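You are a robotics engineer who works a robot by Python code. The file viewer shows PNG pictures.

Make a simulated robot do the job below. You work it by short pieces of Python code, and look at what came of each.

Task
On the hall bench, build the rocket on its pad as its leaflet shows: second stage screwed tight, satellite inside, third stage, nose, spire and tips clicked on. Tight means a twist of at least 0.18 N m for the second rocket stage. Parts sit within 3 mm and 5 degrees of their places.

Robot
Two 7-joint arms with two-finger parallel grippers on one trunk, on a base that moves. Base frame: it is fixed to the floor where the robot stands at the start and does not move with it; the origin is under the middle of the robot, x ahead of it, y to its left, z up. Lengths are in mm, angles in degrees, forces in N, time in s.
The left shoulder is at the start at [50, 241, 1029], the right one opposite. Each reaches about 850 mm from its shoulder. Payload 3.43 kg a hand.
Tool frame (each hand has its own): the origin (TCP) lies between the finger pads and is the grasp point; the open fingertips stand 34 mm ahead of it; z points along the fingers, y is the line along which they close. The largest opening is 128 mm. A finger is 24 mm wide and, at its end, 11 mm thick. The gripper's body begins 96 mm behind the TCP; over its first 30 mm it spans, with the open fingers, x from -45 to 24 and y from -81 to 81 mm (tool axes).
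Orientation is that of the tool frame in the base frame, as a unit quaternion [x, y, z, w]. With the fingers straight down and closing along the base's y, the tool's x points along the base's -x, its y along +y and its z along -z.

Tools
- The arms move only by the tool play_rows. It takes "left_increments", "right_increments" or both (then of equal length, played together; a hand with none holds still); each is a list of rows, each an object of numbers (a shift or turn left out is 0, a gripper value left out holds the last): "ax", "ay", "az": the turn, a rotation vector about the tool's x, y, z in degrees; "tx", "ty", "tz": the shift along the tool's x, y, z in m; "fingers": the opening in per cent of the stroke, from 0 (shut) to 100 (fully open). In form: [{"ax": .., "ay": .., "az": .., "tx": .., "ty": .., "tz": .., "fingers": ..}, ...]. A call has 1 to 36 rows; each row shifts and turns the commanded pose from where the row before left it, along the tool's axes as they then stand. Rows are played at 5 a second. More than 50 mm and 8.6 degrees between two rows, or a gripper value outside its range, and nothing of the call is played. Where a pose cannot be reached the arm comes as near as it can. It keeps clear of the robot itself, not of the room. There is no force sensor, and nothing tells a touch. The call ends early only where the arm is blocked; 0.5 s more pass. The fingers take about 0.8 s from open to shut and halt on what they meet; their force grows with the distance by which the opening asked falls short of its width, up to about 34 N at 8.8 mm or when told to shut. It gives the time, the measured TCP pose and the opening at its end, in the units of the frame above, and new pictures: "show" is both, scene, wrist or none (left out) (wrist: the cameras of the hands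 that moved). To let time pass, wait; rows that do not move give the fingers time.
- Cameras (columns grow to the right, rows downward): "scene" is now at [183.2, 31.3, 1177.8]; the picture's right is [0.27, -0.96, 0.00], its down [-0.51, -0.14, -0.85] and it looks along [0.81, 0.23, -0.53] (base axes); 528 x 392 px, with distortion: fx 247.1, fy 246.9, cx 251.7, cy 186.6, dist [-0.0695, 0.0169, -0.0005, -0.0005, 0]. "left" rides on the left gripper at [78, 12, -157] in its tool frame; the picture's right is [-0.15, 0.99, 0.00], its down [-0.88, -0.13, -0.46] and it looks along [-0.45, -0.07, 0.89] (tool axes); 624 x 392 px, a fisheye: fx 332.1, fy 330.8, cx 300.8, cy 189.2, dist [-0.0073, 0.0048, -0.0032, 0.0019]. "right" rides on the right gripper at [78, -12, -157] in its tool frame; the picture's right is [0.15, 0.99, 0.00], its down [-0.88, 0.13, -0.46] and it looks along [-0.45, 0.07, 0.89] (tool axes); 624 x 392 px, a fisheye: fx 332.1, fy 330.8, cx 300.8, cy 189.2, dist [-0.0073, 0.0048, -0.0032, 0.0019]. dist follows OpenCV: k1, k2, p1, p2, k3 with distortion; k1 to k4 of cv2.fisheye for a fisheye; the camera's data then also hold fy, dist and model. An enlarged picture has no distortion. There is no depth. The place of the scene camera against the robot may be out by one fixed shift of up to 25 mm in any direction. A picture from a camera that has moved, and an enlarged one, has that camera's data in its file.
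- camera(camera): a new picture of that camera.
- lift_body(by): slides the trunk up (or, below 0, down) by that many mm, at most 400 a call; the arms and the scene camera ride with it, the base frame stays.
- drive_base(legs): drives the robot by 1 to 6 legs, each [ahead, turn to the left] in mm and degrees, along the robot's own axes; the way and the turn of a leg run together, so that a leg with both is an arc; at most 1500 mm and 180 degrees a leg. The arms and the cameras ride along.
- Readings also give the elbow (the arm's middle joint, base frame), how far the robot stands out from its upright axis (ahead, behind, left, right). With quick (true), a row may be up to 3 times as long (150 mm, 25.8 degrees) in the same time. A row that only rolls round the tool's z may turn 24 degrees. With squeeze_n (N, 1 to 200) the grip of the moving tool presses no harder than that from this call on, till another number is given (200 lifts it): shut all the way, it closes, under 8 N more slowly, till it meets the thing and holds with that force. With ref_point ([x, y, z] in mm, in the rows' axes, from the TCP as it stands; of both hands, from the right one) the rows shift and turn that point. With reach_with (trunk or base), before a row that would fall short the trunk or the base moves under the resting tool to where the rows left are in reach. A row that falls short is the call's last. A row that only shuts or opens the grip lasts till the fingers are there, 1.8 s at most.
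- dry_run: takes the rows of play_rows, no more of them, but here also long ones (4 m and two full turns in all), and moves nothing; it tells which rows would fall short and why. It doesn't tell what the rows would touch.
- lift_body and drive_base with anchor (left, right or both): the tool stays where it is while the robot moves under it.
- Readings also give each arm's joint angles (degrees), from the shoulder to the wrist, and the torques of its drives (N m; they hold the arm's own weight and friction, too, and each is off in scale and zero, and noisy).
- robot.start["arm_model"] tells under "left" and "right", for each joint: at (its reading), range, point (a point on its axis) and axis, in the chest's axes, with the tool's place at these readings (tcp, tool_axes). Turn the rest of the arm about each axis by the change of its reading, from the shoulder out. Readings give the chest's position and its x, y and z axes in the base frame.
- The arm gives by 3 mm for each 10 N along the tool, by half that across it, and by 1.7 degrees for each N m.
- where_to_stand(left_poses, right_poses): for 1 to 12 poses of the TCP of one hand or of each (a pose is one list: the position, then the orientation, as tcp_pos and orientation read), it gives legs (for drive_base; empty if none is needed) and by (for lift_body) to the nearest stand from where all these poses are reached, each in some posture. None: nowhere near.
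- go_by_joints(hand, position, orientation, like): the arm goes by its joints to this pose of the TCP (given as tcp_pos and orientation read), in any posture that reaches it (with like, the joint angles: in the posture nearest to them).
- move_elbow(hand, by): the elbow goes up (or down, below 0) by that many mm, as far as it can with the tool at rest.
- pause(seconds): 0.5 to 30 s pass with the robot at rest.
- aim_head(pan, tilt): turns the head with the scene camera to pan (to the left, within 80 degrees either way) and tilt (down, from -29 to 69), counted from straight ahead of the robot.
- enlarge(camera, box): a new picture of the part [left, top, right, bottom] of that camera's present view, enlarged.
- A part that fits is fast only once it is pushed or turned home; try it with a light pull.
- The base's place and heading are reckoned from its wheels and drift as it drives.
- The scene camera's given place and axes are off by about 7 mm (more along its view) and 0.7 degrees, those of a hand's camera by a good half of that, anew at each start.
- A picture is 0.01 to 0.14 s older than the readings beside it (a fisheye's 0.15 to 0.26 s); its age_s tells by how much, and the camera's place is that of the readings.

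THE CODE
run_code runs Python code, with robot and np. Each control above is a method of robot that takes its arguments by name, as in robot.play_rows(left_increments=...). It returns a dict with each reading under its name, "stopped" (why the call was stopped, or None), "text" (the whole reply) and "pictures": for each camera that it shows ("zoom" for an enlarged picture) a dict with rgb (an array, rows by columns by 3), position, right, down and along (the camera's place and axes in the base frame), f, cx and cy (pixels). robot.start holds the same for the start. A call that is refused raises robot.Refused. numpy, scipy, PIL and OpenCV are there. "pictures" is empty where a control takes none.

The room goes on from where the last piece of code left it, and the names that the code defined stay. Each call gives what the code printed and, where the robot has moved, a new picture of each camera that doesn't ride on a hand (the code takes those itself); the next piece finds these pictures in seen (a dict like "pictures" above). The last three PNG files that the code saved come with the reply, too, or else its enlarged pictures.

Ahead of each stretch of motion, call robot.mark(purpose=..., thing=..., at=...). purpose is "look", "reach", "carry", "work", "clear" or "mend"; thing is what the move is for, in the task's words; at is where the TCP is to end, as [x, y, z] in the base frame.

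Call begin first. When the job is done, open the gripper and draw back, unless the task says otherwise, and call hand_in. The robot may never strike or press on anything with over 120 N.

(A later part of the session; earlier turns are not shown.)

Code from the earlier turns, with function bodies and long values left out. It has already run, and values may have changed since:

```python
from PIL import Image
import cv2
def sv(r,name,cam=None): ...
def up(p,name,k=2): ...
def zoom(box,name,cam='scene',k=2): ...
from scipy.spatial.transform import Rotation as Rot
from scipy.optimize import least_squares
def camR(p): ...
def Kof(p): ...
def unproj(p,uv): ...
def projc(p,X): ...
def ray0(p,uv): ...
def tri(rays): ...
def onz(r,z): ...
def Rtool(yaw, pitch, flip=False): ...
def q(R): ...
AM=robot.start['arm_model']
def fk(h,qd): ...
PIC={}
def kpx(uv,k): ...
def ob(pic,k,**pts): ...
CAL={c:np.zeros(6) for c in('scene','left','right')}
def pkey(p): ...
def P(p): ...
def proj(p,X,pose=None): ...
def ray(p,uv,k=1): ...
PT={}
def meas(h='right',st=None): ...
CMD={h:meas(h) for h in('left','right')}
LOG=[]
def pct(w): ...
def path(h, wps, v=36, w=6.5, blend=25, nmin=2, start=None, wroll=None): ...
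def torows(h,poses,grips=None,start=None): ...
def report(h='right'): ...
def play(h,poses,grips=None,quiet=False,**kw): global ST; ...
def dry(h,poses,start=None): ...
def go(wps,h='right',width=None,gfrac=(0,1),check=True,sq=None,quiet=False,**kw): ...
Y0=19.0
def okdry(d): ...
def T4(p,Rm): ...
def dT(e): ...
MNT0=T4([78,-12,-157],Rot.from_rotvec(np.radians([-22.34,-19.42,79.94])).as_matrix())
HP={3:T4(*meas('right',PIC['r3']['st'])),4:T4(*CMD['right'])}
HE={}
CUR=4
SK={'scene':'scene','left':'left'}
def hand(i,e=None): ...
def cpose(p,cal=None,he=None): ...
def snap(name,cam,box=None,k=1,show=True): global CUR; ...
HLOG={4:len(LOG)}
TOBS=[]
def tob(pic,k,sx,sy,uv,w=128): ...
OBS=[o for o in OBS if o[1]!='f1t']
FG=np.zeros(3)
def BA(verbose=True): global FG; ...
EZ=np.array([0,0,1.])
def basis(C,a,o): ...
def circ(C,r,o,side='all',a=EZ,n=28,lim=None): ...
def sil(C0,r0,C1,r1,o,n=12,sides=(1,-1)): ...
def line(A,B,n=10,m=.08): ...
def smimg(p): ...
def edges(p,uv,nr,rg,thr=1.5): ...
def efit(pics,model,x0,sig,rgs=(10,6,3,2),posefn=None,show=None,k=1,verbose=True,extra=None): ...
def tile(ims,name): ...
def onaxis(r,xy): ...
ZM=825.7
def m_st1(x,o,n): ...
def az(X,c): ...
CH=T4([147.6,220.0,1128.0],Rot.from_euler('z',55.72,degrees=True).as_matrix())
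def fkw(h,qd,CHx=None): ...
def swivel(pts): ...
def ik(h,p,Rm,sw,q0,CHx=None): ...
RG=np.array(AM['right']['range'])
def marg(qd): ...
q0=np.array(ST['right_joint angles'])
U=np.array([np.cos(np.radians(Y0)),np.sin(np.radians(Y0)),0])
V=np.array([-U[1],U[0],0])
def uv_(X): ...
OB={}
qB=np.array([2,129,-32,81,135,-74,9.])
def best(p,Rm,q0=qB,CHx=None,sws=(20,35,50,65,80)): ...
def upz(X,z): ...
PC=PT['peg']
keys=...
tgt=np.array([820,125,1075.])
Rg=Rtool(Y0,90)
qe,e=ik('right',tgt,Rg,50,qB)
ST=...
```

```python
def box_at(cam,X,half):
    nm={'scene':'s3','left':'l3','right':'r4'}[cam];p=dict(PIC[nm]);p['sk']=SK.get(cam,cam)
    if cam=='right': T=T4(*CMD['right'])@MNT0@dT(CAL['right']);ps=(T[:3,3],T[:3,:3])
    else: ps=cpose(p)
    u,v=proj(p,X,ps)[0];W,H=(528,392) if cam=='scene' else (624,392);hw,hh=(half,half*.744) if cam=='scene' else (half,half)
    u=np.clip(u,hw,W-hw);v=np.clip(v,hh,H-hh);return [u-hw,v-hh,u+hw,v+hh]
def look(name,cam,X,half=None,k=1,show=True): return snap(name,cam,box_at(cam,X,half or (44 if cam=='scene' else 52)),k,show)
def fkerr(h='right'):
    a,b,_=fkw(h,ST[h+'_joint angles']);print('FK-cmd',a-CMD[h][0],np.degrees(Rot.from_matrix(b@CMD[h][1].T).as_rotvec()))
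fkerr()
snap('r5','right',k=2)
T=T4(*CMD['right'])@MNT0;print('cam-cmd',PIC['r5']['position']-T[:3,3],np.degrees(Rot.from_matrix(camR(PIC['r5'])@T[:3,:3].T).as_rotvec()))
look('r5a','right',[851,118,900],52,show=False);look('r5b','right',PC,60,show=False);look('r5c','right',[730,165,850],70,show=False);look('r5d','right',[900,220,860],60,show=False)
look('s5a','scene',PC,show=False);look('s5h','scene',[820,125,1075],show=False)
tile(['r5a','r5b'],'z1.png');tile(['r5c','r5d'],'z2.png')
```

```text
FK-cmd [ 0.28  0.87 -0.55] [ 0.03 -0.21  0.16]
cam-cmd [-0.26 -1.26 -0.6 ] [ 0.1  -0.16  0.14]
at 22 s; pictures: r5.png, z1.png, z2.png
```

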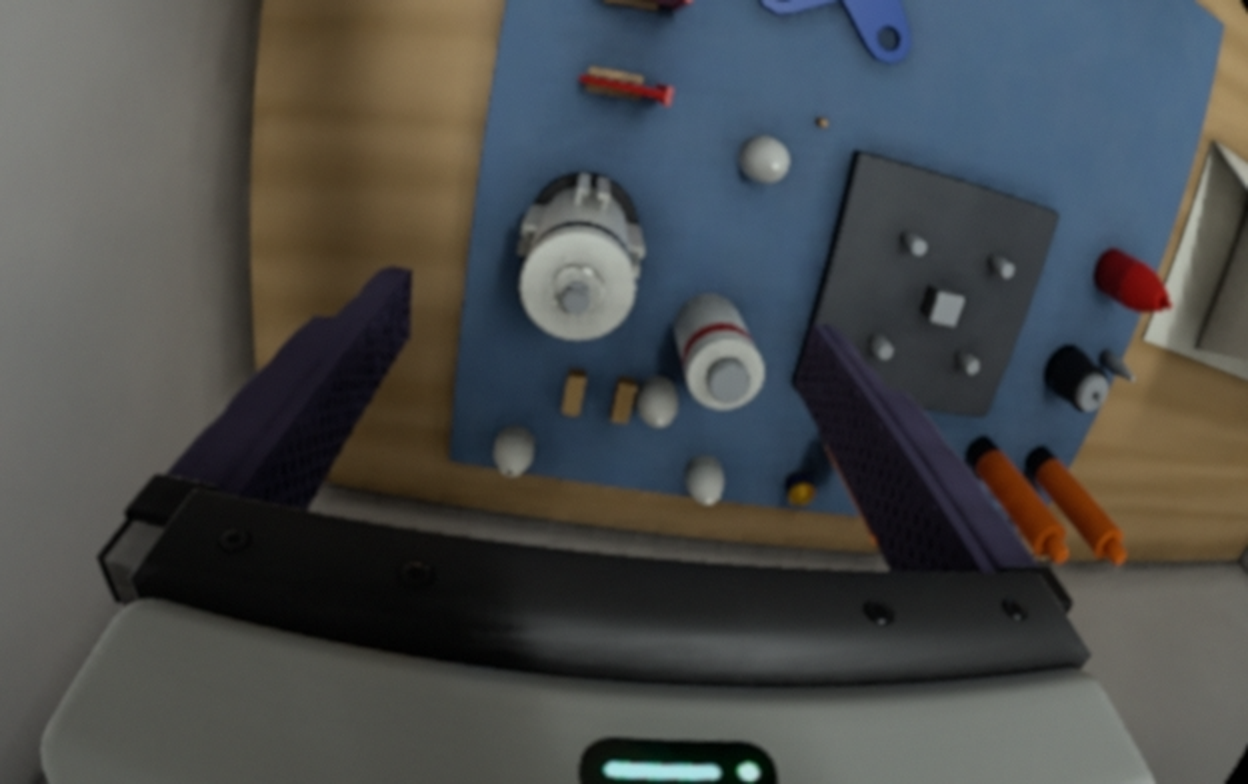

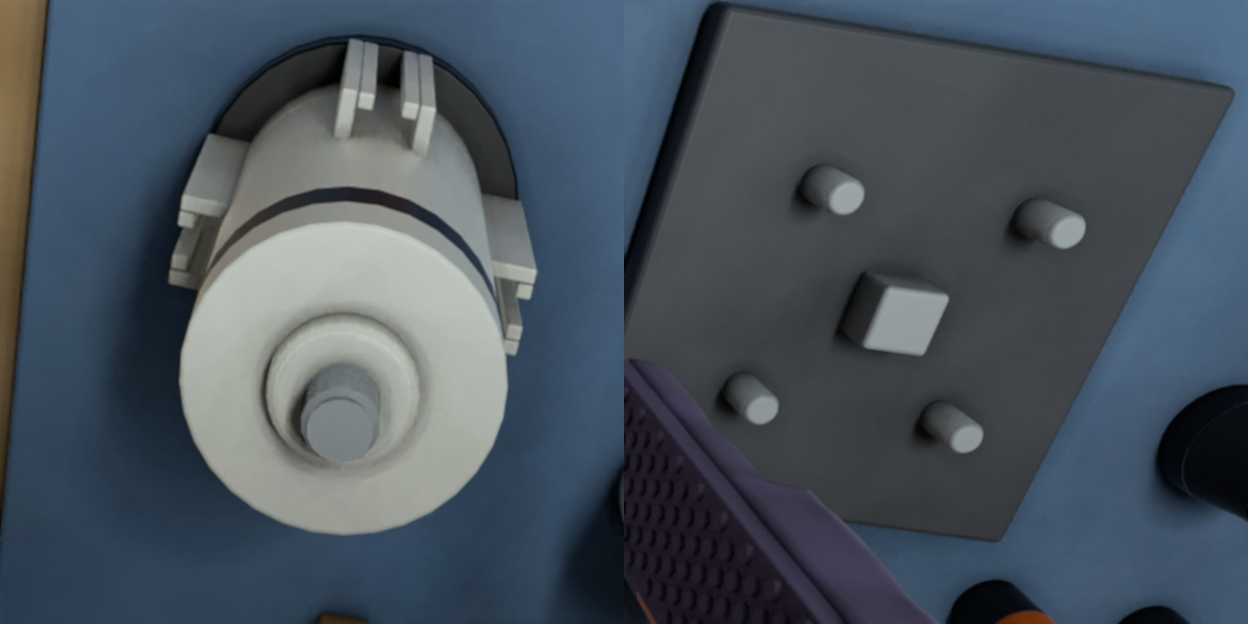

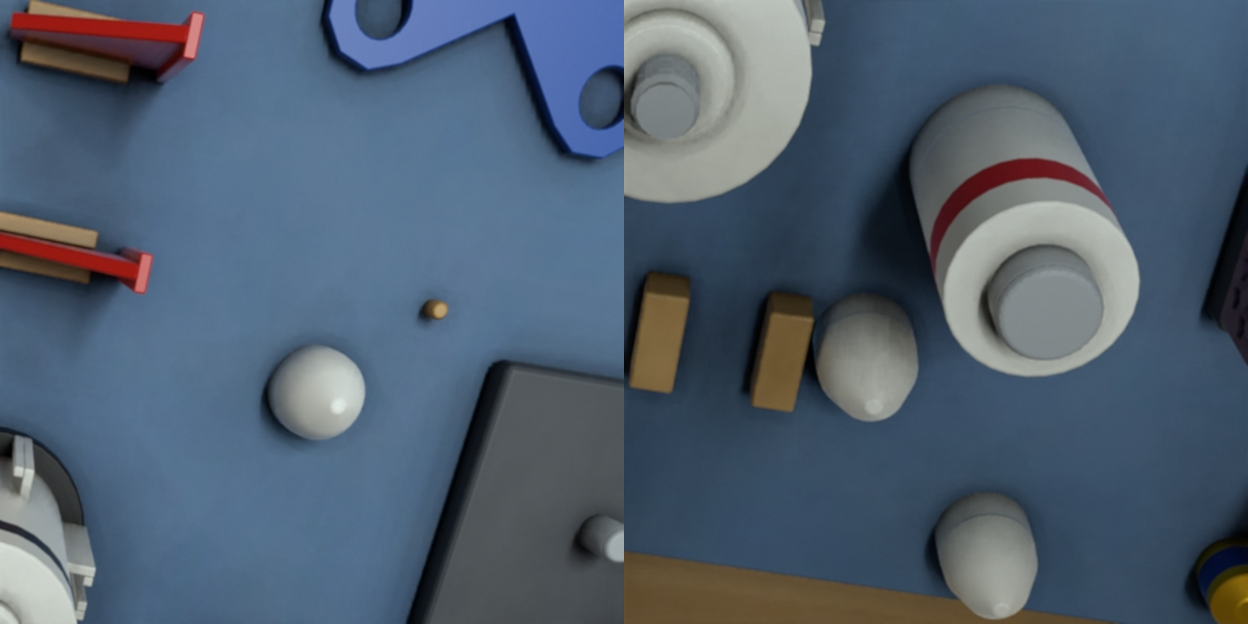

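```python
def fuse(st,cmd,campic=None):
    ps=[cmd[0]];Rs=[];a,b=meas('right',st);ps.append(a);Rs.append(b);a,b,_=fkw('right',st['right_joint angles']);ps.append(a);Rs.append(b)
    if campic is not None:
        T=T4(campic['position'],camR(campic))@np.linalg.inv(MNT0);ps.append(T[:3,3]);Rs.append(T[:3,:3])
    return T4(np.mean(ps,0),Rot.from_matrix(np.array(Rs)).mean().as_matrix())
def snap(name,cam,box=None,k=1,show=True):
    global CUR
    rr=robot.enlarge(camera=cam,box=[float(b) for b in box]) if box is not None else robot.camera(camera=cam)
    p=dict(list(rr['pictures'].values())[0])
    if HLOG.get(CUR)!=len(LOG):
        CUR+=1; HLOG[CUR]=len(LOG); HP[CUR]=fuse(ST,CMD['right'],p if cam=='right' else robot.camera(camera='right')['pictures']['right'])
    p['cam']=cam; p['sk']=SK.get(cam,cam); p['hp']=CUR; p['st']={a:b for a,b in ST.items() if a not in('pictures','text')}
    PIC[name]=p
    if show: up(p,name+'.png',k)
    return p
for i,n in((3,'r3'),(4,'r4'),(5,'r5')): HP[i]=fuse(PIC[n]['st'],(HP[i][:3,3],None),PIC[n])
ob('r5a',1,th=(338,430));ob('r5b',1,pFR=(222,197),pFL=(444,232),pBR=(138,410),pBL=(342,439),peg=(281,321))
ob('r5c',1,f4t=(143,272),f3t=(194,37),wp=(438,311),tipF=(338,405));ob('r5d',1,th=(41,114),s2t=(425,314),tipA=(378,610))
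ob('s4b',2,th=(594,96));ob('s3b',2,s2t=(349,201),tipA=(100,132))
BA()
# has the scene camera stayed put?
a=cv2.cvtColor(PIC['s3']['rgb'],7).astype(np.float32)[170:350,100:290];snap('s5','scene',show=False);b=cv2.cvtColor(PIC['s5']['rgb'],7).astype(np.float32)[170:350,100:290];print(cv2.phaseCorrelate(a,b))
```

```text
rms 0.34899335084640987 [(('r5d', 'th'), array([-0.74, -1.73]))]
{'scene': array([ 3.02,  5.1 , 13.27, -0.69,  0.53,  0.09]), 'left': array([-1.57,  0.43, -3.22, -0.34, -0.34,  0.34]), 'right': array([-3.25, -1.39, -2.18,  0.11,  0.16,  0.28])} finger [-0.36  0.42  0.15] [ 0.37  0.73 -0.64 -1.98  0.23 -0.33 -0.05  1.56  0.26  0.92 -1.37 -0.58  0.73 -0.17]
3 [ 0.27 -0.08 -0.11  0.02 -0.03 -0.04]
4 [-1.19  0.69 -0.04  0.04  0.23  0.24]
5 [ 0.45 -0.48  0.11 -0.06 -0.11 -0.07]
{'cBL': array([644.5 , 226.97, 833.78]), 'cBR': array([656.3 , 154.27, 833.81]), 'cC': array([613.94, 184.54, 833.52]), 'cFL': array([571.79, 215.05, 833.53]), 'cFR': array([583.79, 142.54, 833.53]), 'f2t': array([644.03,  89.61, 890.89]), 'f3t': array([696.54, 105.97, 891.7 ]), 'f4t': array([748.65, 121.73, 891.4 ]), 'pBL': array([793.86, 399.74, 860.59]), 'pBR': array([817.18, 330.05, 861.26]), 'pFL': array([723.83, 376.07, 860.66]), 'pFR': array([747.42, 306.49, 860.92]), 'peg': array([770.7 , 353.1 , 858.21]), 's2t': array([867.48, 224.49, 913.63]), 'th': array([843.87, 120.85, 969.45]), 'tipA': array([970.  , 283.91, 866.25]), 'tipF': array([753.4 , 196.56, 865.45]), 'wp': array([715.24, 217.56, 836.55])}
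((-0.01990430885349781, -0.051885168390199965), 0.9842202773800602)
at 22 s; pictures: none, as the robot has not moved
```

```python
robot.mark(purpose='reach',thing='first stage',at=[845,121,995])
go([((845,121,995),None)],width=90);fkerr()
look('r6a','right',[845,121,925],62,show=False);look('r6b','right',PT['peg'],60,show=False);look('r6c','right',[750,165,850],70,show=False);look('r6d','right',[900,230,880],64,show=False)
look('s6h','scene',[845,121,965],show=False)
tile(['r6a','r6b'],'z1.png');tile(['r6c','r6d'],'z2.png');
def big(n,k): return np.array(Image.fromarray(PIC[n]['rgb']).resize((int(PIC[n]['rgb'].shape[1]*k),int(PIC[n]['rgb'].shape[0]*k)),Image.LANCZOS))
tile([big('s5h',1.5),big('s6h',1.5)],'z3.png')
```

```text
t=23.0 right meas [846.  119.8 995. ] meas-cmd [ 1.  -1.2  0. ] rot [ 0.02 -0.11  0.11] w 90.1 
  q [7.5, 123.4, -30.3, 83.2, 126.4, -76.1, 13.9] tq [5.67, 15.05, 4.35, -1.58, 0.19, -0.01, 0.09] elbow [591.4, -28.0, 1289.9] chest z 1127.6 
FK-cmd [ 2.24 -0.92  0.2 ] [-0.03 -0.17  0.16]
at 23 s; pictures: scene, z1.png, z2.png, z3.png
```

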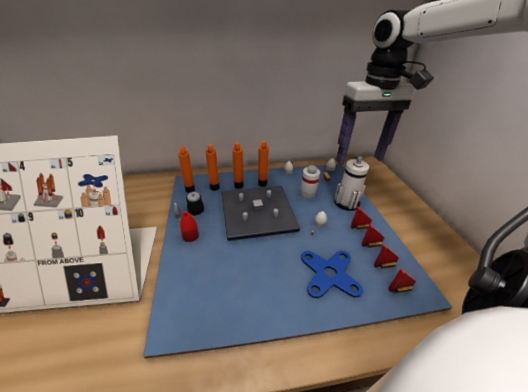

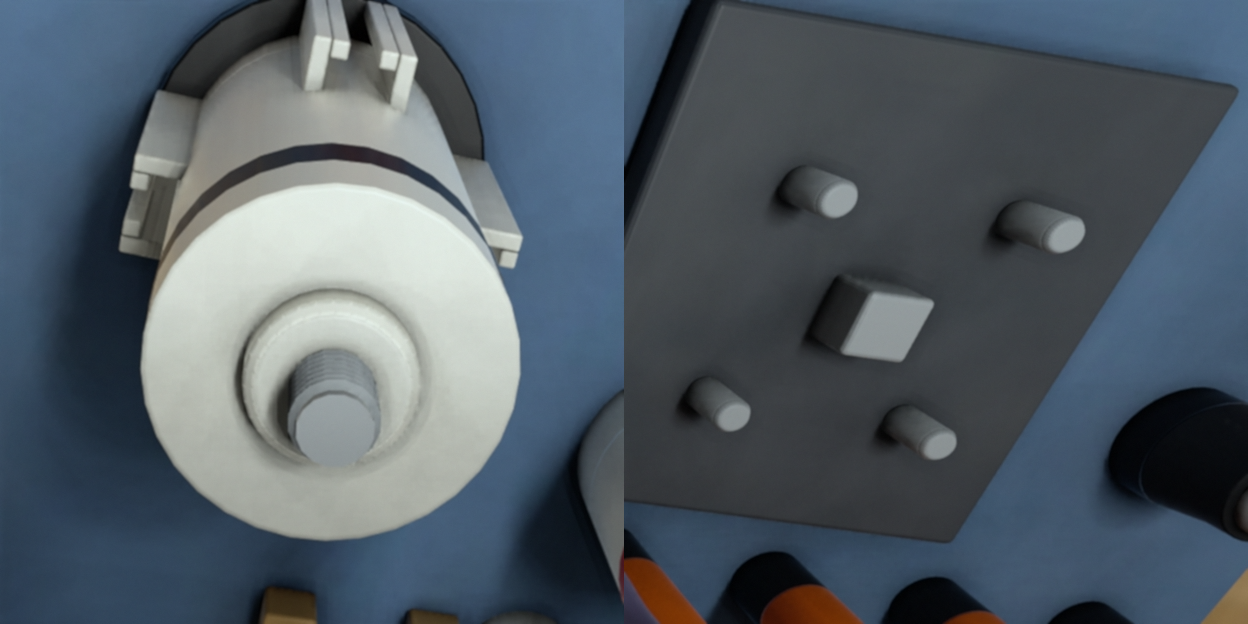

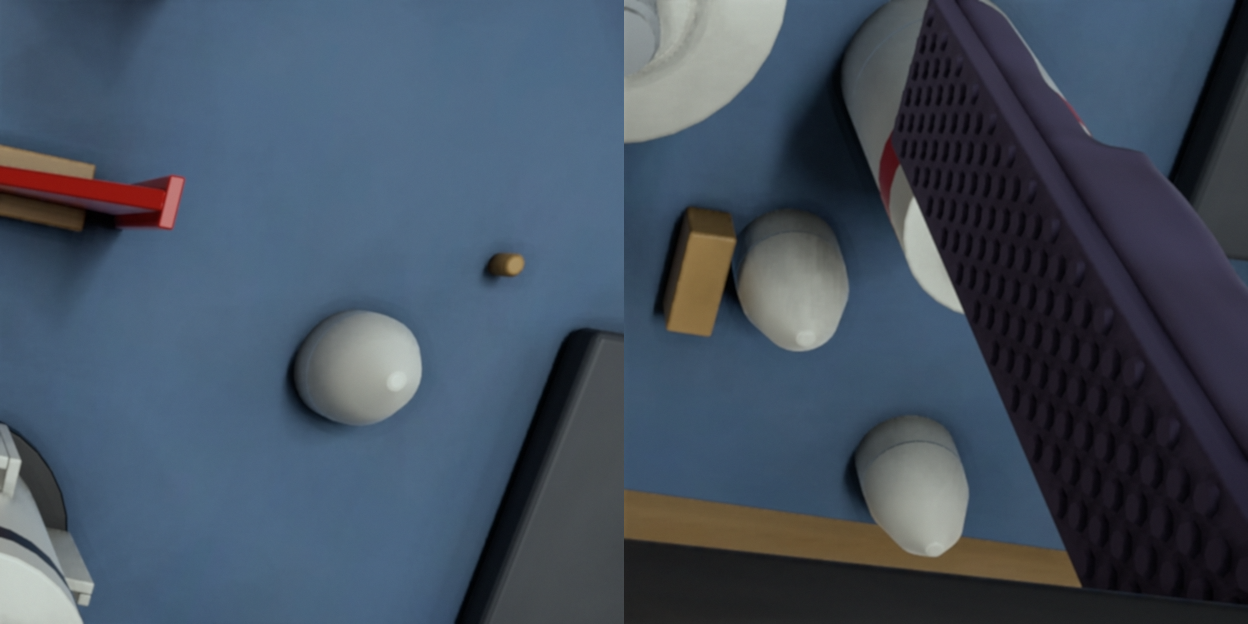

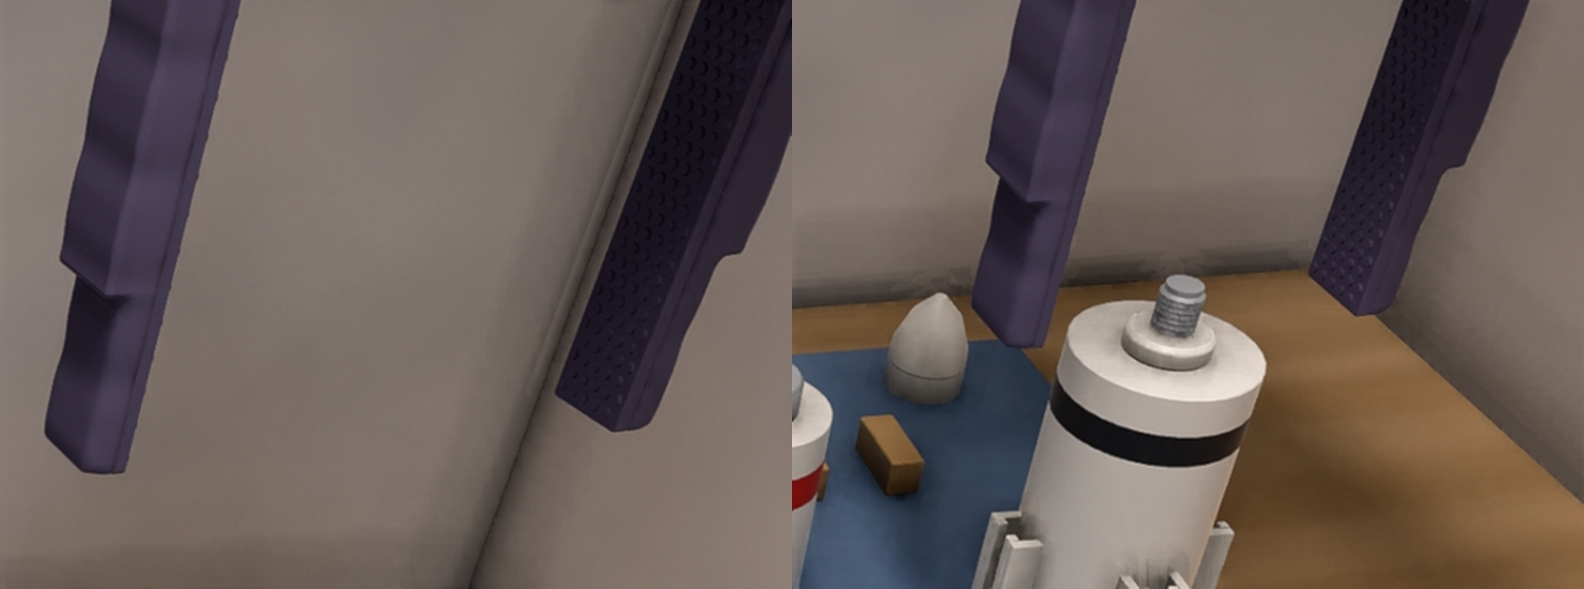

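```python
ob('r6a',1,th=(334,429));ob('r6b',1,pFR=(215,200),pFL=(442,235),pBR=(110,416),pBL=(314,445),peg=(264,327))
ob('r6c',1,f4t=(171,202),wp=(514,265),tipF=(397,381));ob('r6d',1,tipB=(182,339),tipA=(310,549));ob('r5d',1,tipB=(250,407))
tob('s5h',1.5,1,-1,(613,431));tob('s5h',1.5,-1,-1,(557,395));tob('s5h',1.5,1,1,(124,472))
tob('s6h',1.5,1,-1,(564,315),90.1);tob('s6h',1.5,-1,-1,(517,276),90.1);tob('s6h',1.5,1,1,(251,346),90.1)
import inspect
HSIG=lambda k: np.array([.6,.6,.6,.1,.1,.1])*(2.5 if k<5 else 1)
def BA(verbose=True):
    global FG
    names=sorted({n for _,n,_ in OBS}); hs=sorted({PIC[o[0]]['hp'] for o in OBS if PIC[o[0]]['cam']=='right'}|{PIC[o[0]]['hp'] for o in TOBS}); cams=sorted({PIC[o[0]]['sk'] for o in OBS}); nc=6*len(cams); nh=6*len(hs)
    X0=[PT[n] if n in PT else tri([ray(p,uv) for p,m,uv in OBS if m==n])[0] for n in names]
    x0=np.r_[np.concatenate([CAL[c] for c in cams]),np.concatenate([HE.get(k,np.zeros(6)) for k in hs]),FG,np.ravel(X0)]
    pics=sorted({o[0] for o in OBS}|{o[0] for o in TOBS})
    grp={p:([i for i,o in enumerate(OBS) if o[0]==p],[names.index(o[1]) for o in OBS if o[0]==p],np.array([o[2] for o in OBS if o[0]==p])) for p in pics}
    def f(x):
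        cal={c:x[6*i:6*i+6] for i,c in enumerate(cams)}; he={k:x[nc+6*i:nc+6+6*i] for i,k in enumerate(hs)}; g=x[nc+nh:nc+nh+3]; X=x[nc+nh+3:].reshape(-1,3)
        ps={p:cpose(p,cal[PIC[p]['sk']],he.get(PIC[p]['hp'])) for p in pics};r=np.zeros((len(OBS),2))
        for p in pics:
            if grp[p][0]: r[grp[p][0]]=(proj(p,X[grp[p][1]],ps[p])-grp[p][2])/.5
        res=[r.ravel()]
        for p,sx,sy,w,uv in TOBS:
            i=PIC[p]['hp'];res.append((proj(p,(hand(i,he[i])@[sx*(12+g[0]),sy*(w+g[1]),34+g[2],1])[:3],ps[p])[0]-uv)/(2.5 if PIC[p]['cam']=='right' else 1))
        pr=[cal[c]/([15,15,15,.7,.7,.7] if c.startswith('scene') else [3,3,3,.4,.4,.4]) for c in cams]+[he[k]/HSIG(k) for k in hs]+[g/[1,1,.6]]
        return np.concatenate(res+pr)
    s=least_squares(f,x0,loss='soft_l1',f_scale=2); x=s.x
    for i,c in enumerate(cams): CAL[c]=x[6*i:6*i+6]
    for i,k in enumerate(hs): HE[k]=x[nc+6*i:nc+6+6*i]
    FG=x[nc+nh:nc+nh+3]
    for n,X in zip(names,x[nc+nh+3:].reshape(-1,3)): PT[n]=X
    r=s.fun[:2*len(OBS)].reshape(-1,2)*.5
    if verbose:
        print('rms',np.sqrt((r**2).mean()),[(OBS[i][:2],r[i]) for i in range(len(OBS)) if np.hypot(*r[i])>1.5]);print(CAL,'finger',FG,s.fun[2*len(OBS):2*len(OBS)+2*len(TOBS)])
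        for k in hs: print(k,HE[k])
        print(' '.join(f'{n}{PT[n]}' for n in names))
BA()
print(hand(6))
```

```text
rms 0.4022262665307879 [(('r5d', 'th'), array([-0.76, -2.19]))]
{'scene': array([ 3.87,  5.51, 12.34, -0.57,  0.4 ,  0.2 ]), 'left': array([-1.83,  0.41, -3.53, -0.43, -0.35,  0.36]), 'right': array([-3.3 , -1.86, -3.22, -0.04,  0.16,  0.31])} finger [-0.46  0.78  0.17] [ 0.11  1.62 -0.78 -2.53  0.26  0.23  0.34  0.75 -0.08  1.13 -1.53  0.13 -0.26 -0.18  0.93  0.45 -0.83 -0.83  1.91 -0.72  0.24  1.18 -0.48 -0.46  0.27  0.94]
3 [ 0.06 -0.28 -0.35  0.05 -0.04  0.01]
4 [-0.7   0.65  0.01  0.19  0.5   0.31]
5 [ 0.11 -0.06 -0.1   0.02 -0.06 -0.01]
6 [-0.05  0.08  0.06 -0.11 -0.01 -0.03]
cBL[643.96 227.65 834.94] cBR[655.81 155.02 834.71] cC[613.45 185.23 834.5 ] cFL[571.28 215.7  834.64] cFR[583.75 143.06 833.78] f2t[643.77  90.04 891.19] f3t[696.11 106.57 892.42] f4t[748.32 122.37 891.89] pBL[793.13 400.19 862.24] pBR[816.35 330.57 862.83] pFL[723.16 376.53 862.23] pFR[746.81 307.04 862.3 ] peg[769.85 353.63 859.97] s2t[866.81 225.05 914.85] th[843.18 121.27 970.22] tipA[969.58 284.62 867.65] tipB[927.25 219.47 870.13] tipF[753.01 197.32 866.45] wp[714.52 218.28 837.9 ]
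[[ -0.94  -0.33   0.   845.95]
 [ -0.33   0.94  -0.   120.26]
 [ -0.    -0.    -1.   995.23]
 [  0.     0.     0.     1.  ]]
at 23 s; pictures: none, as the robot has not moved
```

```python
def m_st1(x,o,n):
    X,Y,Z,rf,rb,zt,zb1,zb2=x;C=lambda z:[X,Y,Z+z]
    cs=[circ(C(zt),rb,o,'all',n=40),circ(C(zb1),rb,o,'near'),circ(C(zb2),rb,o,'near')]
    if n=='s4b': cs+=[circ(C(0),rf,o,'near')]+sil(C(75),rb,C(zt),rb,o)
    return cs
x=efit(['s4b','r5a','r6a'],m_st1,[843.2,121.3,828.5,33.4,26,120,98,108],[10,10,5,5,5,10,10,10],rgs=(8,5,3,2));S1X=x
c1=x[:2]
def loc(X,c=None,yaw=None):
    d=np.array(X)-np.r_[(c1 if c is None else c)[:2],0];return np.array([d@U,d@V,d[2]])
for a,b in[((314,37),(601,502)),((350,41),(573,504)),((383,51),(550,506)),((418,57),(523,508))]:
    X,e=tri([ray('r6a',a),ray('s4b',b,2)]);print(loc(X),np.round(e,2))
zr=X[2]
for pic,uvs in(('r6a',[(314,37),(331,39),(350,41),(347,57),(330,55),(320,90),(383,51),(380,67),(401,55),(418,57),(392,107),(134,155),(132,189),(148,190),(124,236),(119,250),(523,236),(517,252),(514,268),(499,265)]),('r5a',[(341,88),(375,93),(404,103),(437,108),(182,193),(178,224),(172,269),(168,283),(536,271),(532,299),(519,342),(517,354)])):
    print(pic,[tuple(np.round(loc(onz(ray(pic,uv),zr))[:2],1).tolist()) for uv in uvs])
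```

```text
fit [843.22 121.3  831.17  34.09  26.02 118.88  97.39 106.95] 
 sd [0.04 0.02 0.38 0.34 0.03 0.39 0.4  0.4 ] ['s4b:127/144/148 0.59', 'r5a:85/94/96 0.60', 'r6a:90/95/96 0.55']
[-33.04  -6.27 890.68] [0.3 0.3]
[-33.04  -0.24 890.74] [0.62 0.62]
[-32.52   5.03 890.71] [0.27 0.27]
[-32.31  10.87 890.7 ] [0.4 0.4]
r6a [(-33.3, -6.5), (-33.3, -3.7), (-33.5, -0.7), (-30.9, -0.7), (-30.9, -3.5), (-25.1, -4.2), (-32.7, 4.8), (-30.2, 4.8), (-32.5, 7.8), (-32.6, 10.6), (-24.1, 7.8), (-10.2, -33.1), (-4.5, -32.9), (-4.7, -30.2), (3.8, -33.4), (6.4, -34.0), (-6.0, 33.6), (-3.1, 33.2), (-0.3, 33.3), (-0.4, 30.6)]
r5a [(-33.7, -6.5), (-33.7, -0.4), (-32.7, 5.0), (-32.7, 10.9), (-10.9, -32.8), (-5.1, -33.0), (3.5, -33.4), (6.3, -33.9), (-5.9, 33.7), (-0.5, 33.9), (8.1, 32.9), (10.5, 32.9)]
at 23 s; pictures: none, as the robot has not moved
```

```python
def padframe():
    c=np.mean([PT[n] for n in('pFL','pFR','pBL','pBR')],0);d=PT['pBL']+PT['pBR']-PT['pFL']-PT['pFR'];e=PT['pBL']-PT['pBR']+PT['pFL']-PT['pFR']
    return c,(np.degrees(np.arctan2(d[1],d[0]))+np.degrees(np.arctan2(e[1],e[0]))-90)/2,(np.linalg.norm(d)+np.linalg.norm(e))/4
print(padframe())
def grip(width,h='right',sq=None,n=1,quiet=False):
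    return play(h,[CMD[h]]*n,[pct(width)]*n,quiet=quiet,**({'squeeze_n':sq} if sq else {}))
tg=np.array([842.4,121.9,943])
robot.mark(purpose='reach',thing='first stage',at=list(tg))
go([(tg,Rtool(15.3,90))],width=64,v=20)
grip(0,sq=30)
look('r7a','right',[843,121,920],75,k=1);look('s7a','scene',[843,121,900],show=False);look('r7b','right',PT['peg'],60,show=False)
x=efit(['s7a'],lambda x,o,n:m_st1(x,o,'s4b'),S1X,[3,3,0,0,0,0,0,0],rgs=(5,3,2),show='z1.png',k=2)
```

```text
(array([769.86, 353.58, 862.4 ]), np.float64(18.656012401398428), np.float64(73.51910970718346))
t=24.3 right meas [841.6 120.6 943.1] meas-cmd [-0.8 -1.3  0.1] rot [-0.1  -0.13 -0.01] w 64.0 
  q [6.8, 120.1, -33.8, 87.0, 123.5, -69.3, 20.1] tq [4.84, 14.1, 4.93, -1.57, 0.24, -0.17, 0.03] elbow [601.4, -30.5, 1273.2] chest z 1127.6 
t=25.5 right meas [841.8 120.6 943.2] meas-cmd [-0.6 -1.3  0.2] rot [-0.1  -0.13 -0.01] w 51.4 
  q [6.8, 120.1, -33.8, 86.9, 123.5, -69.3, 20.1] tq [5.94, 14.43, 4.61, -1.44, 0.39, -0.12, -0.04] elbow [601.4, -30.5, 1273.2] chest z 1127.6 
fit [843.04 122.28 831.17  34.09  26.02 118.88  97.39 106.95] 
 sd [0.1  0.09 0.   0.   0.   0.   0.   0.  ] ['s7a:106/122/148 0.46']
at 26 s; pictures: scene, r7a.png, z1.png
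```

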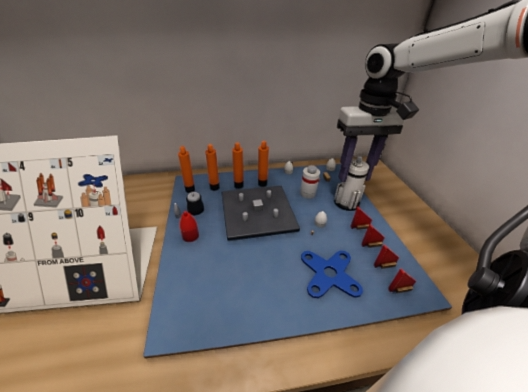

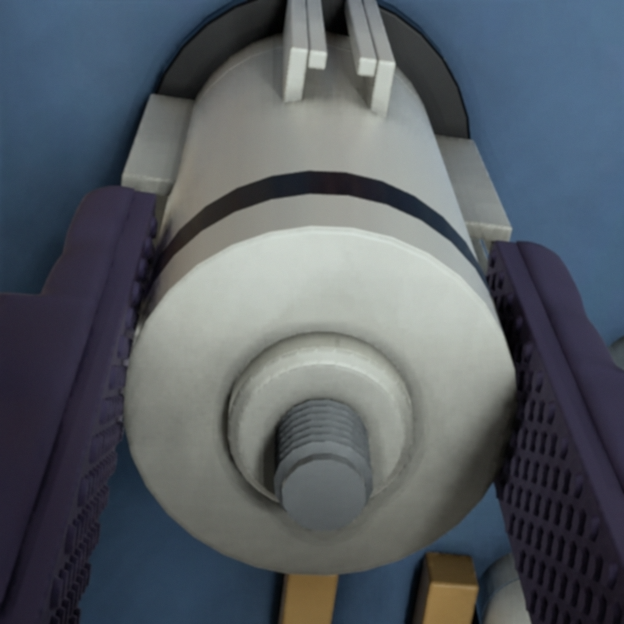

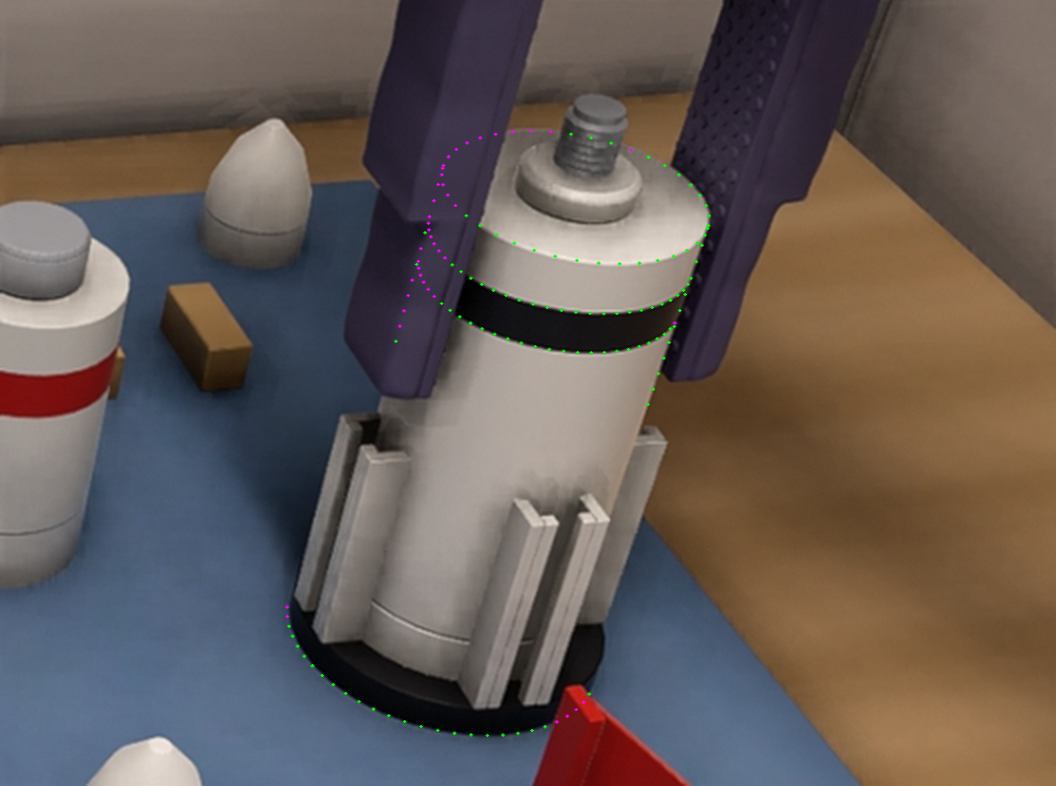

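```python
PC,PY,PS=padframe()
off=np.array([843.04,122.28])-tg[:2]
hv=np.r_[PC[:2]-off,980]
robot.mark(purpose='carry',thing='first stage',at=[hv[0],hv[1],954])
go([(upz(tg,1000),None),((785,232,1005),Rtool(17,90)),(upz(hv,1000),Rtool(PY,90)),(hv,None)],v=30,blend=15)
look('r8a','right',upz(PC,880),75,k=1,show=False);look('s8a','scene',upz(PC,890),k=2);look('l8a','left',upz(PC,890),show=False);tile(['r8a','l8a'],'z1.png')
```

```text
t=28.5 right meas [768.8 353.5 981.4] meas-cmd [-0.42  0.3   1.4 ] rot [-0.04  0.23  0.1 ] w 51.4 
  q [-30.8, 132.0, 14.6, 88.2, 128.2, -71.7, 45.7] tq [11.91, 8.79, 5.1, -2.22, 0.24, -0.21, -0.04] elbow [632.6, 103.7, 1301.7] chest z 1127.8
at 28 s; pictures: scene, s8a.png, z1.png
```

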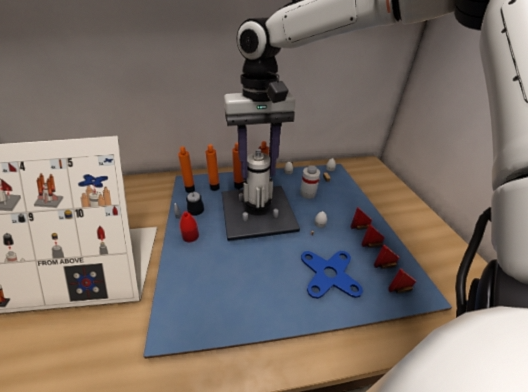

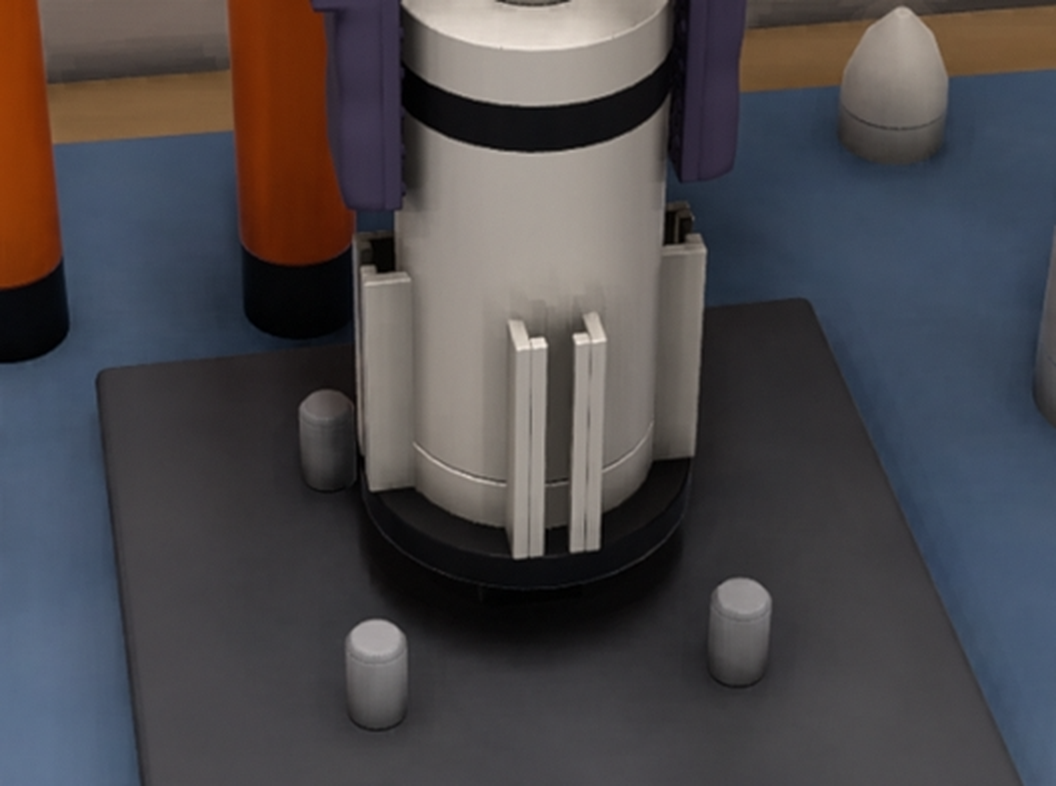

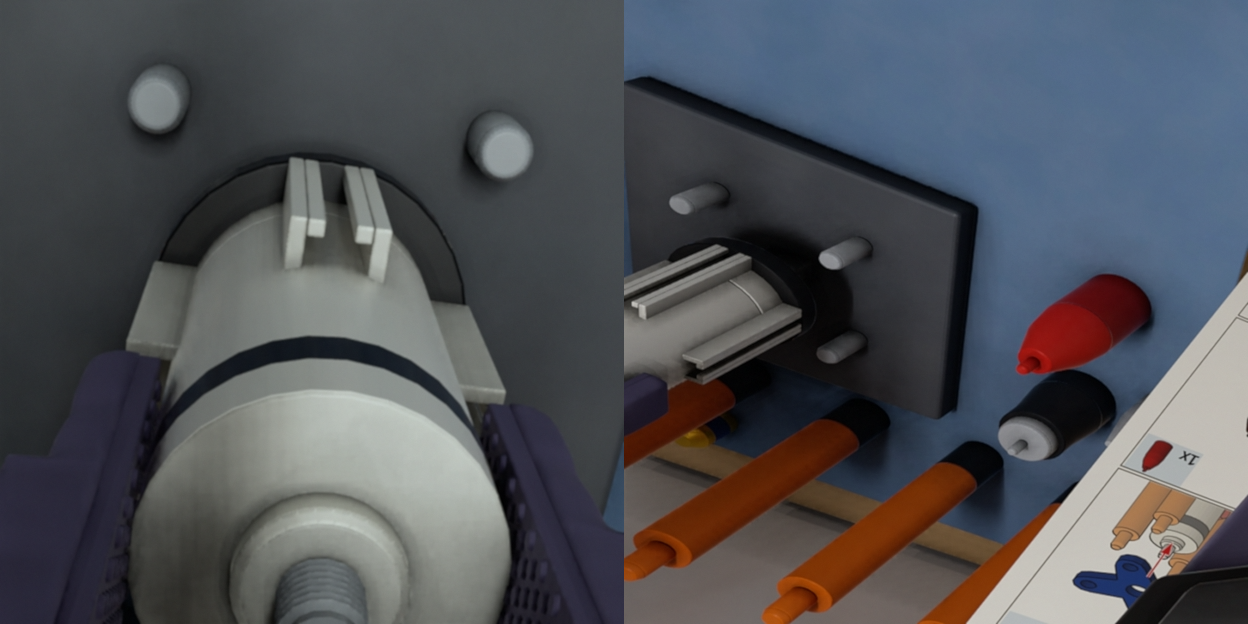

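```python
def rz(a): return Rot.from_euler('z',a,degrees=True).as_matrix()
SG={'FL':(-1,1),'FR':(-1,-1),'BL':(1,1),'BR':(1,-1)}
def m_pad(x,o,n,which=SG,edges_=True):
    X,Y,Z,yaw,s,rp,h1,rt,h2,hs,th=x[:11];Rm=rz(yaw);W=lambda a,b,c:np.array([X,Y,Z])+Rm@[a,b,c];cs=[]
    for k in which:
        a,b=SG[k];a*=s;b*=s
        cs+=[circ(W(a,b,0),rp,o,'near',n=8),circ(W(a,b,h2),rt,o,'far',n=10,lim=(120,240))]+sil(W(a,b,1),rp,W(a,b,h1),rp,o,n=5)
    if edges_:
        oc=Rm.T@(o-[X,Y,Z])
        for ax in(0,1):
            for g in(1,-1):
                z=-th if oc[ax]*g>hs+15 else -0.6 if oc[ax]*g<hs-15 else None
                if z is not None: cs.append(line(W(g*hs,-hs,z),W(g*hs,hs,z),14) if ax==0 else line(W(-hs,g*hs,z),W(hs,g*hs,z),14))
    return cs
x=efit(['s3a','r5b','r6b','l3a'],m_pad,[PC[0],PC[1],842.5,PY,36.8,5.6,17,4.2,20,80,12],[2,2,3,1,1,1,0,1,2,5,3],rgs=(10,6,3,2),show='z1.png');PADX=x
```

```text
fit [770.05 353.5  843.21  18.73  36.75   5.98  17.     4.76  20.09  83.89   1.7 ] 
 sd [0.03 0.04 0.09 0.03 0.03 0.03 0.   0.17 0.23 0.07 0.21] ['s3a:128/154/154 0.60', 'r5b:133/147/168 0.47', 'r6b:116/132/154 0.56', 'l3a:136/144/168 0.70']
at 28 s; pictures: none, as the robot has not moved
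```

View /workdir/runs/start0/z1.png

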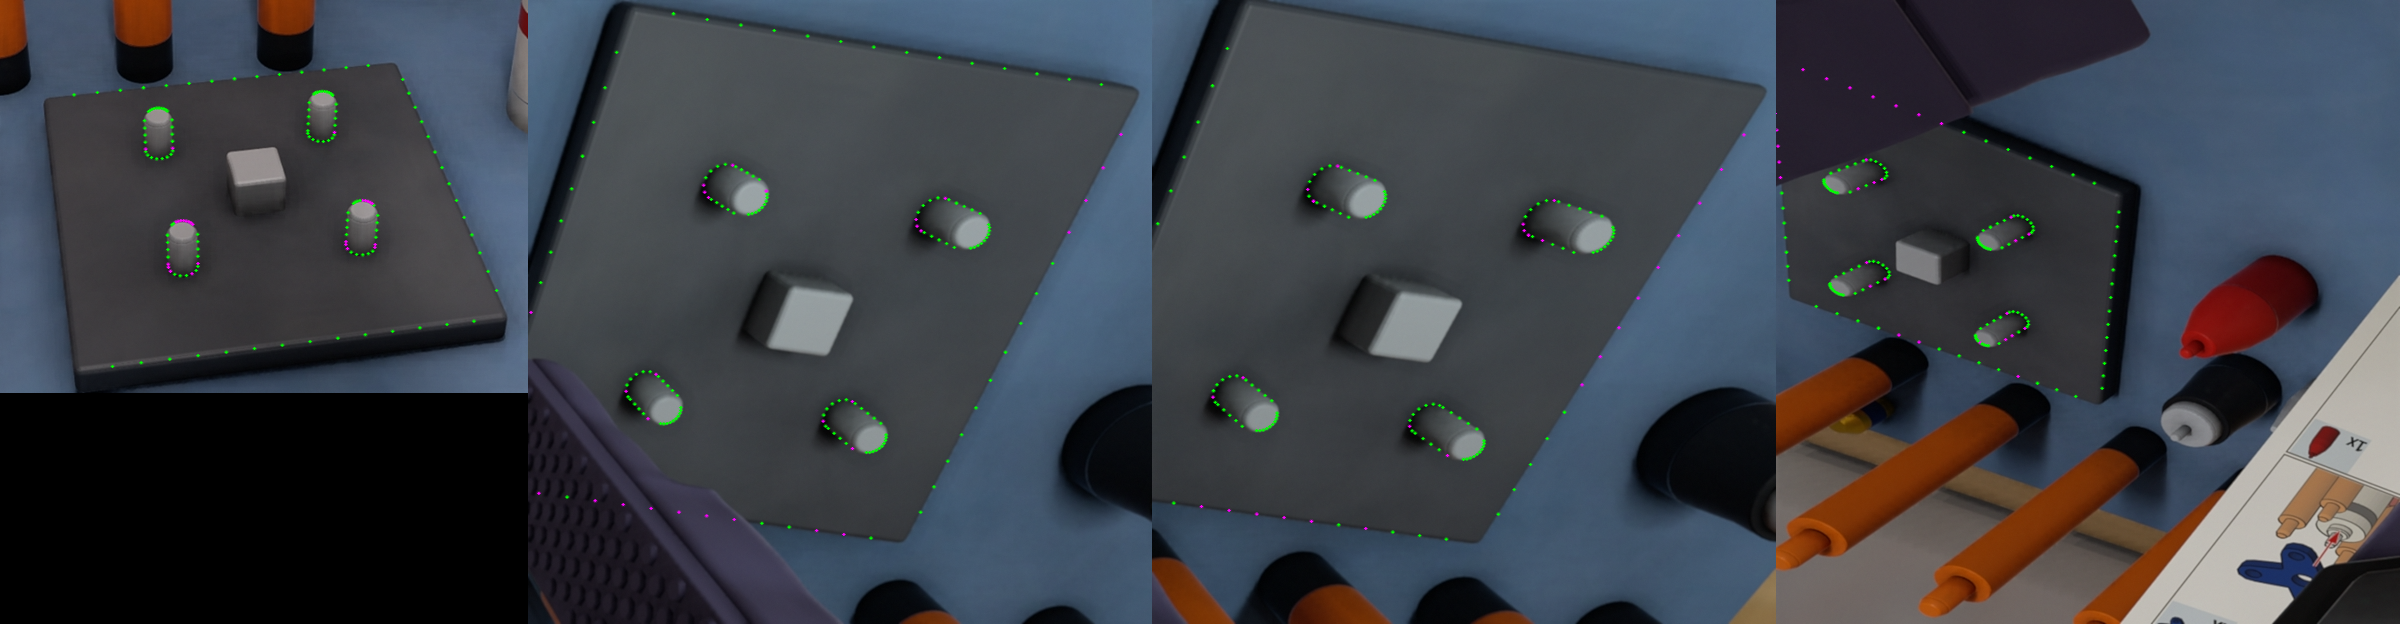

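```python
PC=PADX[:3].copy();PY=PADX[3];UP=rz(PY)[:,0];VP=rz(PY)[:,1]
def pl(X): d=np.array(X)-PC;return np.array([d@UP,d@VP,d[2]])
def pw(a,b,c): return PC+UP*a+VP*b+EZ*c
def body(x): return np.array(x[:3]),Rot.from_rotvec(np.radians([x[3],x[4],0])).as_matrix()@rz(x[5])
def m_s1(x,o,n,full=True):
    C,Rm=body(x);a=Rm[:,2];W=lambda *p:C+Rm@np.array(p,float);cs=[]
    if P(n)['cam']!='left': cs+=[circ(W(0,0,97.4),26.05,o,'near',a,n=16,lim=(-55,55)),circ(W(0,0,107),26.05,o,'near',a,n=16,lim=(-55,55)),circ(W(0,0,118.9),26.0,o,'near',a,n=16,lim=(-55,55))]
    oc=Rm.T@(o-C)
    for k in range(4):
        Rk=rz(90*k);oo=Rk.T@oc
        if oo[0]>45:
            for y in(-8.6,-2.75,2.75,8.6): cs.append(line(W(*Rk@[33.2,y,8]),W(*Rk@[33.2,y,59.5]),6))
            for g in(1,-1): cs.append(line(W(*Rk@[33.2,g*3,59.5]),W(*Rk@[33.2,g*8.4,59.5]),3,.2))
        elif abs(oo[1])>45:
            g=np.sign(oo[1]);cs+=[line(W(*Rk@[33.2,g*8.6,8]),W(*Rk@[33.2,g*8.6,59.5]),6),line(W(*Rk@[27,g*8.6,59.5]),W(*Rk@[33.2,g*8.6,59.5]),3,.2)]
    return cs
HS=[.7,.7,.7,.12,.12,.12]
def pfh(i0):
    return lambda x,n: cpose(n,he=x[i0:i0+6]) if P(n)['cam']=='right' else None
def mm(x,o,n): return m_s1(x,o,n)+(m_pad(PADX,o,n,['FL','FR'],False) if P(n)['cam']=='right' else [])
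x=efit(['s8a','l8a','r8a'],mm,[PC[0],PC[1],868.2,0,0,PY]+[0]*6,[3,3,2,.5,.5,2]+HS,rgs=(7,5,3,2),posefn=pfh(6),show='z1.png',k=.85)
print(pl(x[:3]),x[5]-PY, 'hand',hand(PIC['r8a']['hp'],x[6:])[:3,3]-CMD['right'][0])
```

```text
fit [771.87 354.55 866.59   0.02  -0.02  18.74   1.25   0.49   0.29  -0.07   0.03  -0.09] 
 sd [0.11 0.09 0.18 0.07 0.12 0.12 0.2  0.12 0.34 0.06 0.09 0.08] ['s8a:102/123/126 0.55', 'l8a:56/63/78 0.60', 'r8a:126/143/152 0.53']
[ 2.06  0.41 23.38] 0.011319642350930081 hand [1.38 0.97 0.72]
at 28 s; pictures: z1.png
```

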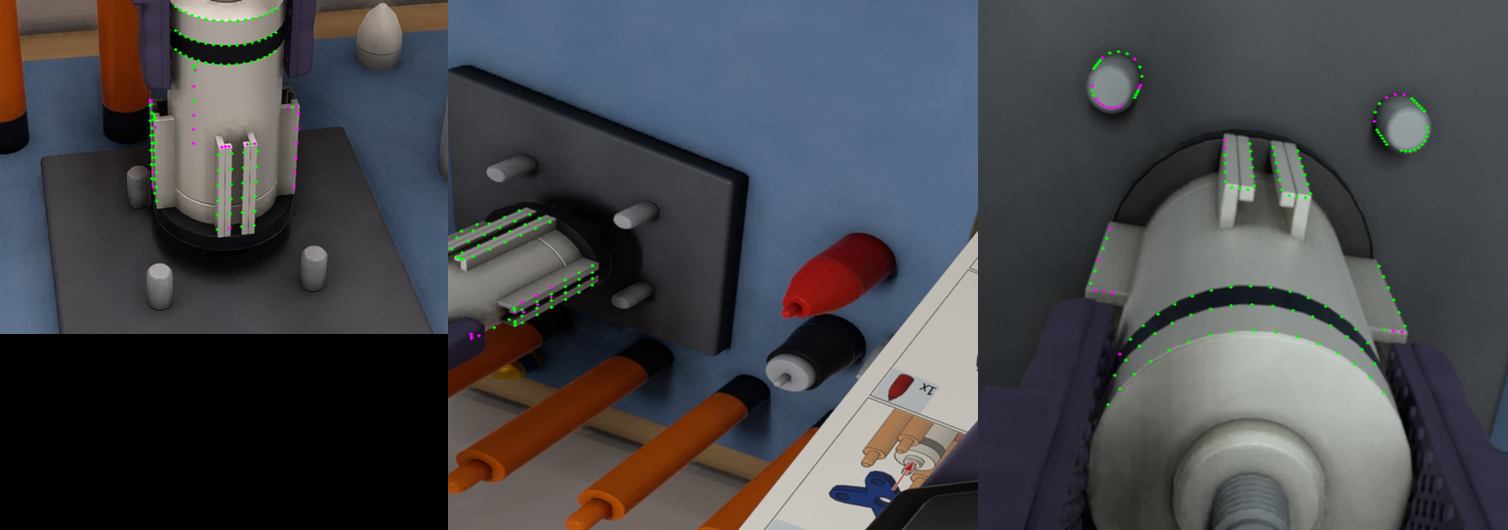

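```python
RD=[33.2,8.6,2.75,59.5,97.4,107,118.9,26.05]
def m_s1(x,o,n,rd=None):
    ro,wo,wi,zr,z1,z2,z3,rb=RD if rd is None else rd
    C,Rm=body(x);a=Rm[:,2];W=lambda *p:C+Rm@np.array(p,float);cs=[]
    if P(n)['cam']!='left': cs+=[circ(W(0,0,z),rb,o,'near',a,n=16,lim=(-55,55)) for z in(z1,z2,z3)]
    oc=Rm.T@(o-C)
    for k in range(4):
        Rk=rz(90*k);oo=Rk.T@oc
        if oo[0]>55 and oo[0]>.4*abs(oo[1]):
            for y in(-wo,-wi,wi,wo): cs.append(line(W(*Rk@[ro,y,8]),W(*Rk@[ro,y,zr]),6))
            for g in(1,-1): cs.append(line(W(*Rk@[ro,g*3,zr]),W(*Rk@[ro,g*8.4,zr]),3,.2))
        elif abs(oo[1])>55 and abs(oo[0])<.4*abs(oo[1]):
            g=np.sign(oo[1]);cs+=[line(W(*Rk@[ro,g*wo,8]),W(*Rk@[ro,g*wo,zr]),6),line(W(*Rk@[27,g*wo,zr]),W(*Rk@[ro,g*wo,zr]),3,.2)]
    return cs
x=efit(['s4b','r5a','r6a'],lambda x,o,n:m_s1(x,o,n,x[6:]),[843.22,121.3,831.2,0,0,15.3]+RD,[1,1,0,0,0,1]+[1]*8,rgs=(6,4,3,2));RD=list(x[6:])
look('r8b','right',upz(PC,850),140,show=False)
def mm(x,o,n): return ([] if n=='r8b' else m_s1(x,o,n))+(m_pad(PADX,o,n,['FL','FR'],n=='r8b') if P(n)['cam']=='right' else [])
for pics,sz in((['s8a'],0),(['l8a'],0),(['r8a','r8b'],0),(['s8a','l8a'],2),(['s8a','l8a','r8a','r8b'],2)):
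    x=efit(pics,mm,[PC[0]+1,PC[1],868.2,0,0,PY]+[0]*6,[3,3,sz,.2,.2,2]+HS,rgs=(7,5,3,2),posefn=pfh(6),verbose=False);print(pics,pl(x[:3]),x[3:5],x[5]-PY,x[6:])
x=efit(['r8a','r8b'],mm,x,[0]*12,rgs=(2,),posefn=pfh(6),show='z1.png') if False else None
```

```text
fit [843.63 121.39 831.2    0.     0.    15.09  33.41   8.54   2.61  58.54  97.46 107.07 118.86  26.4 ] 
 sd [0.06 0.04 0.   0.   0.   0.08 0.05 0.05 0.06 0.18 0.13 0.13 0.12 0.06] ['s4b:106/108/108 0.48', 'r5a:81/94/96 0.63', 'r6a:60/87/96 0.56']
['s8a'] [ 0.05  0.51 24.99] [-0.14 -0.05] -0.07394536322462386 [0. 0. 0. 0. 0. 0.]
['l8a'] [ 0.81  0.89 24.99] [-0.07  0.01] -1.3681933998284634 [0. 0. 0. 0. 0. 0.]
['r8a', 'r8b'] [ 1.44 -0.09 24.99] [-0.   -0.11] -0.5171852966729951 [ 1.02  0.2  -0.8   0.08 -0.04 -0.29]
['s8a', 'l8a'] [ 2.69 -0.32 23.17] [-0.23 -0.05] -0.5050548552036531 [0. 0. 0. 0. 0. 0.]
['s8a', 'l8a', 'r8a', 'r8b'] [ 2.08  0.22 23.85] [-0.01 -0.15] -0.4293492803948986 [ 1.22  0.55 -1.23 -0.05  0.03 -0.33]
at 28 s; pictures: 112_zoom.png
```

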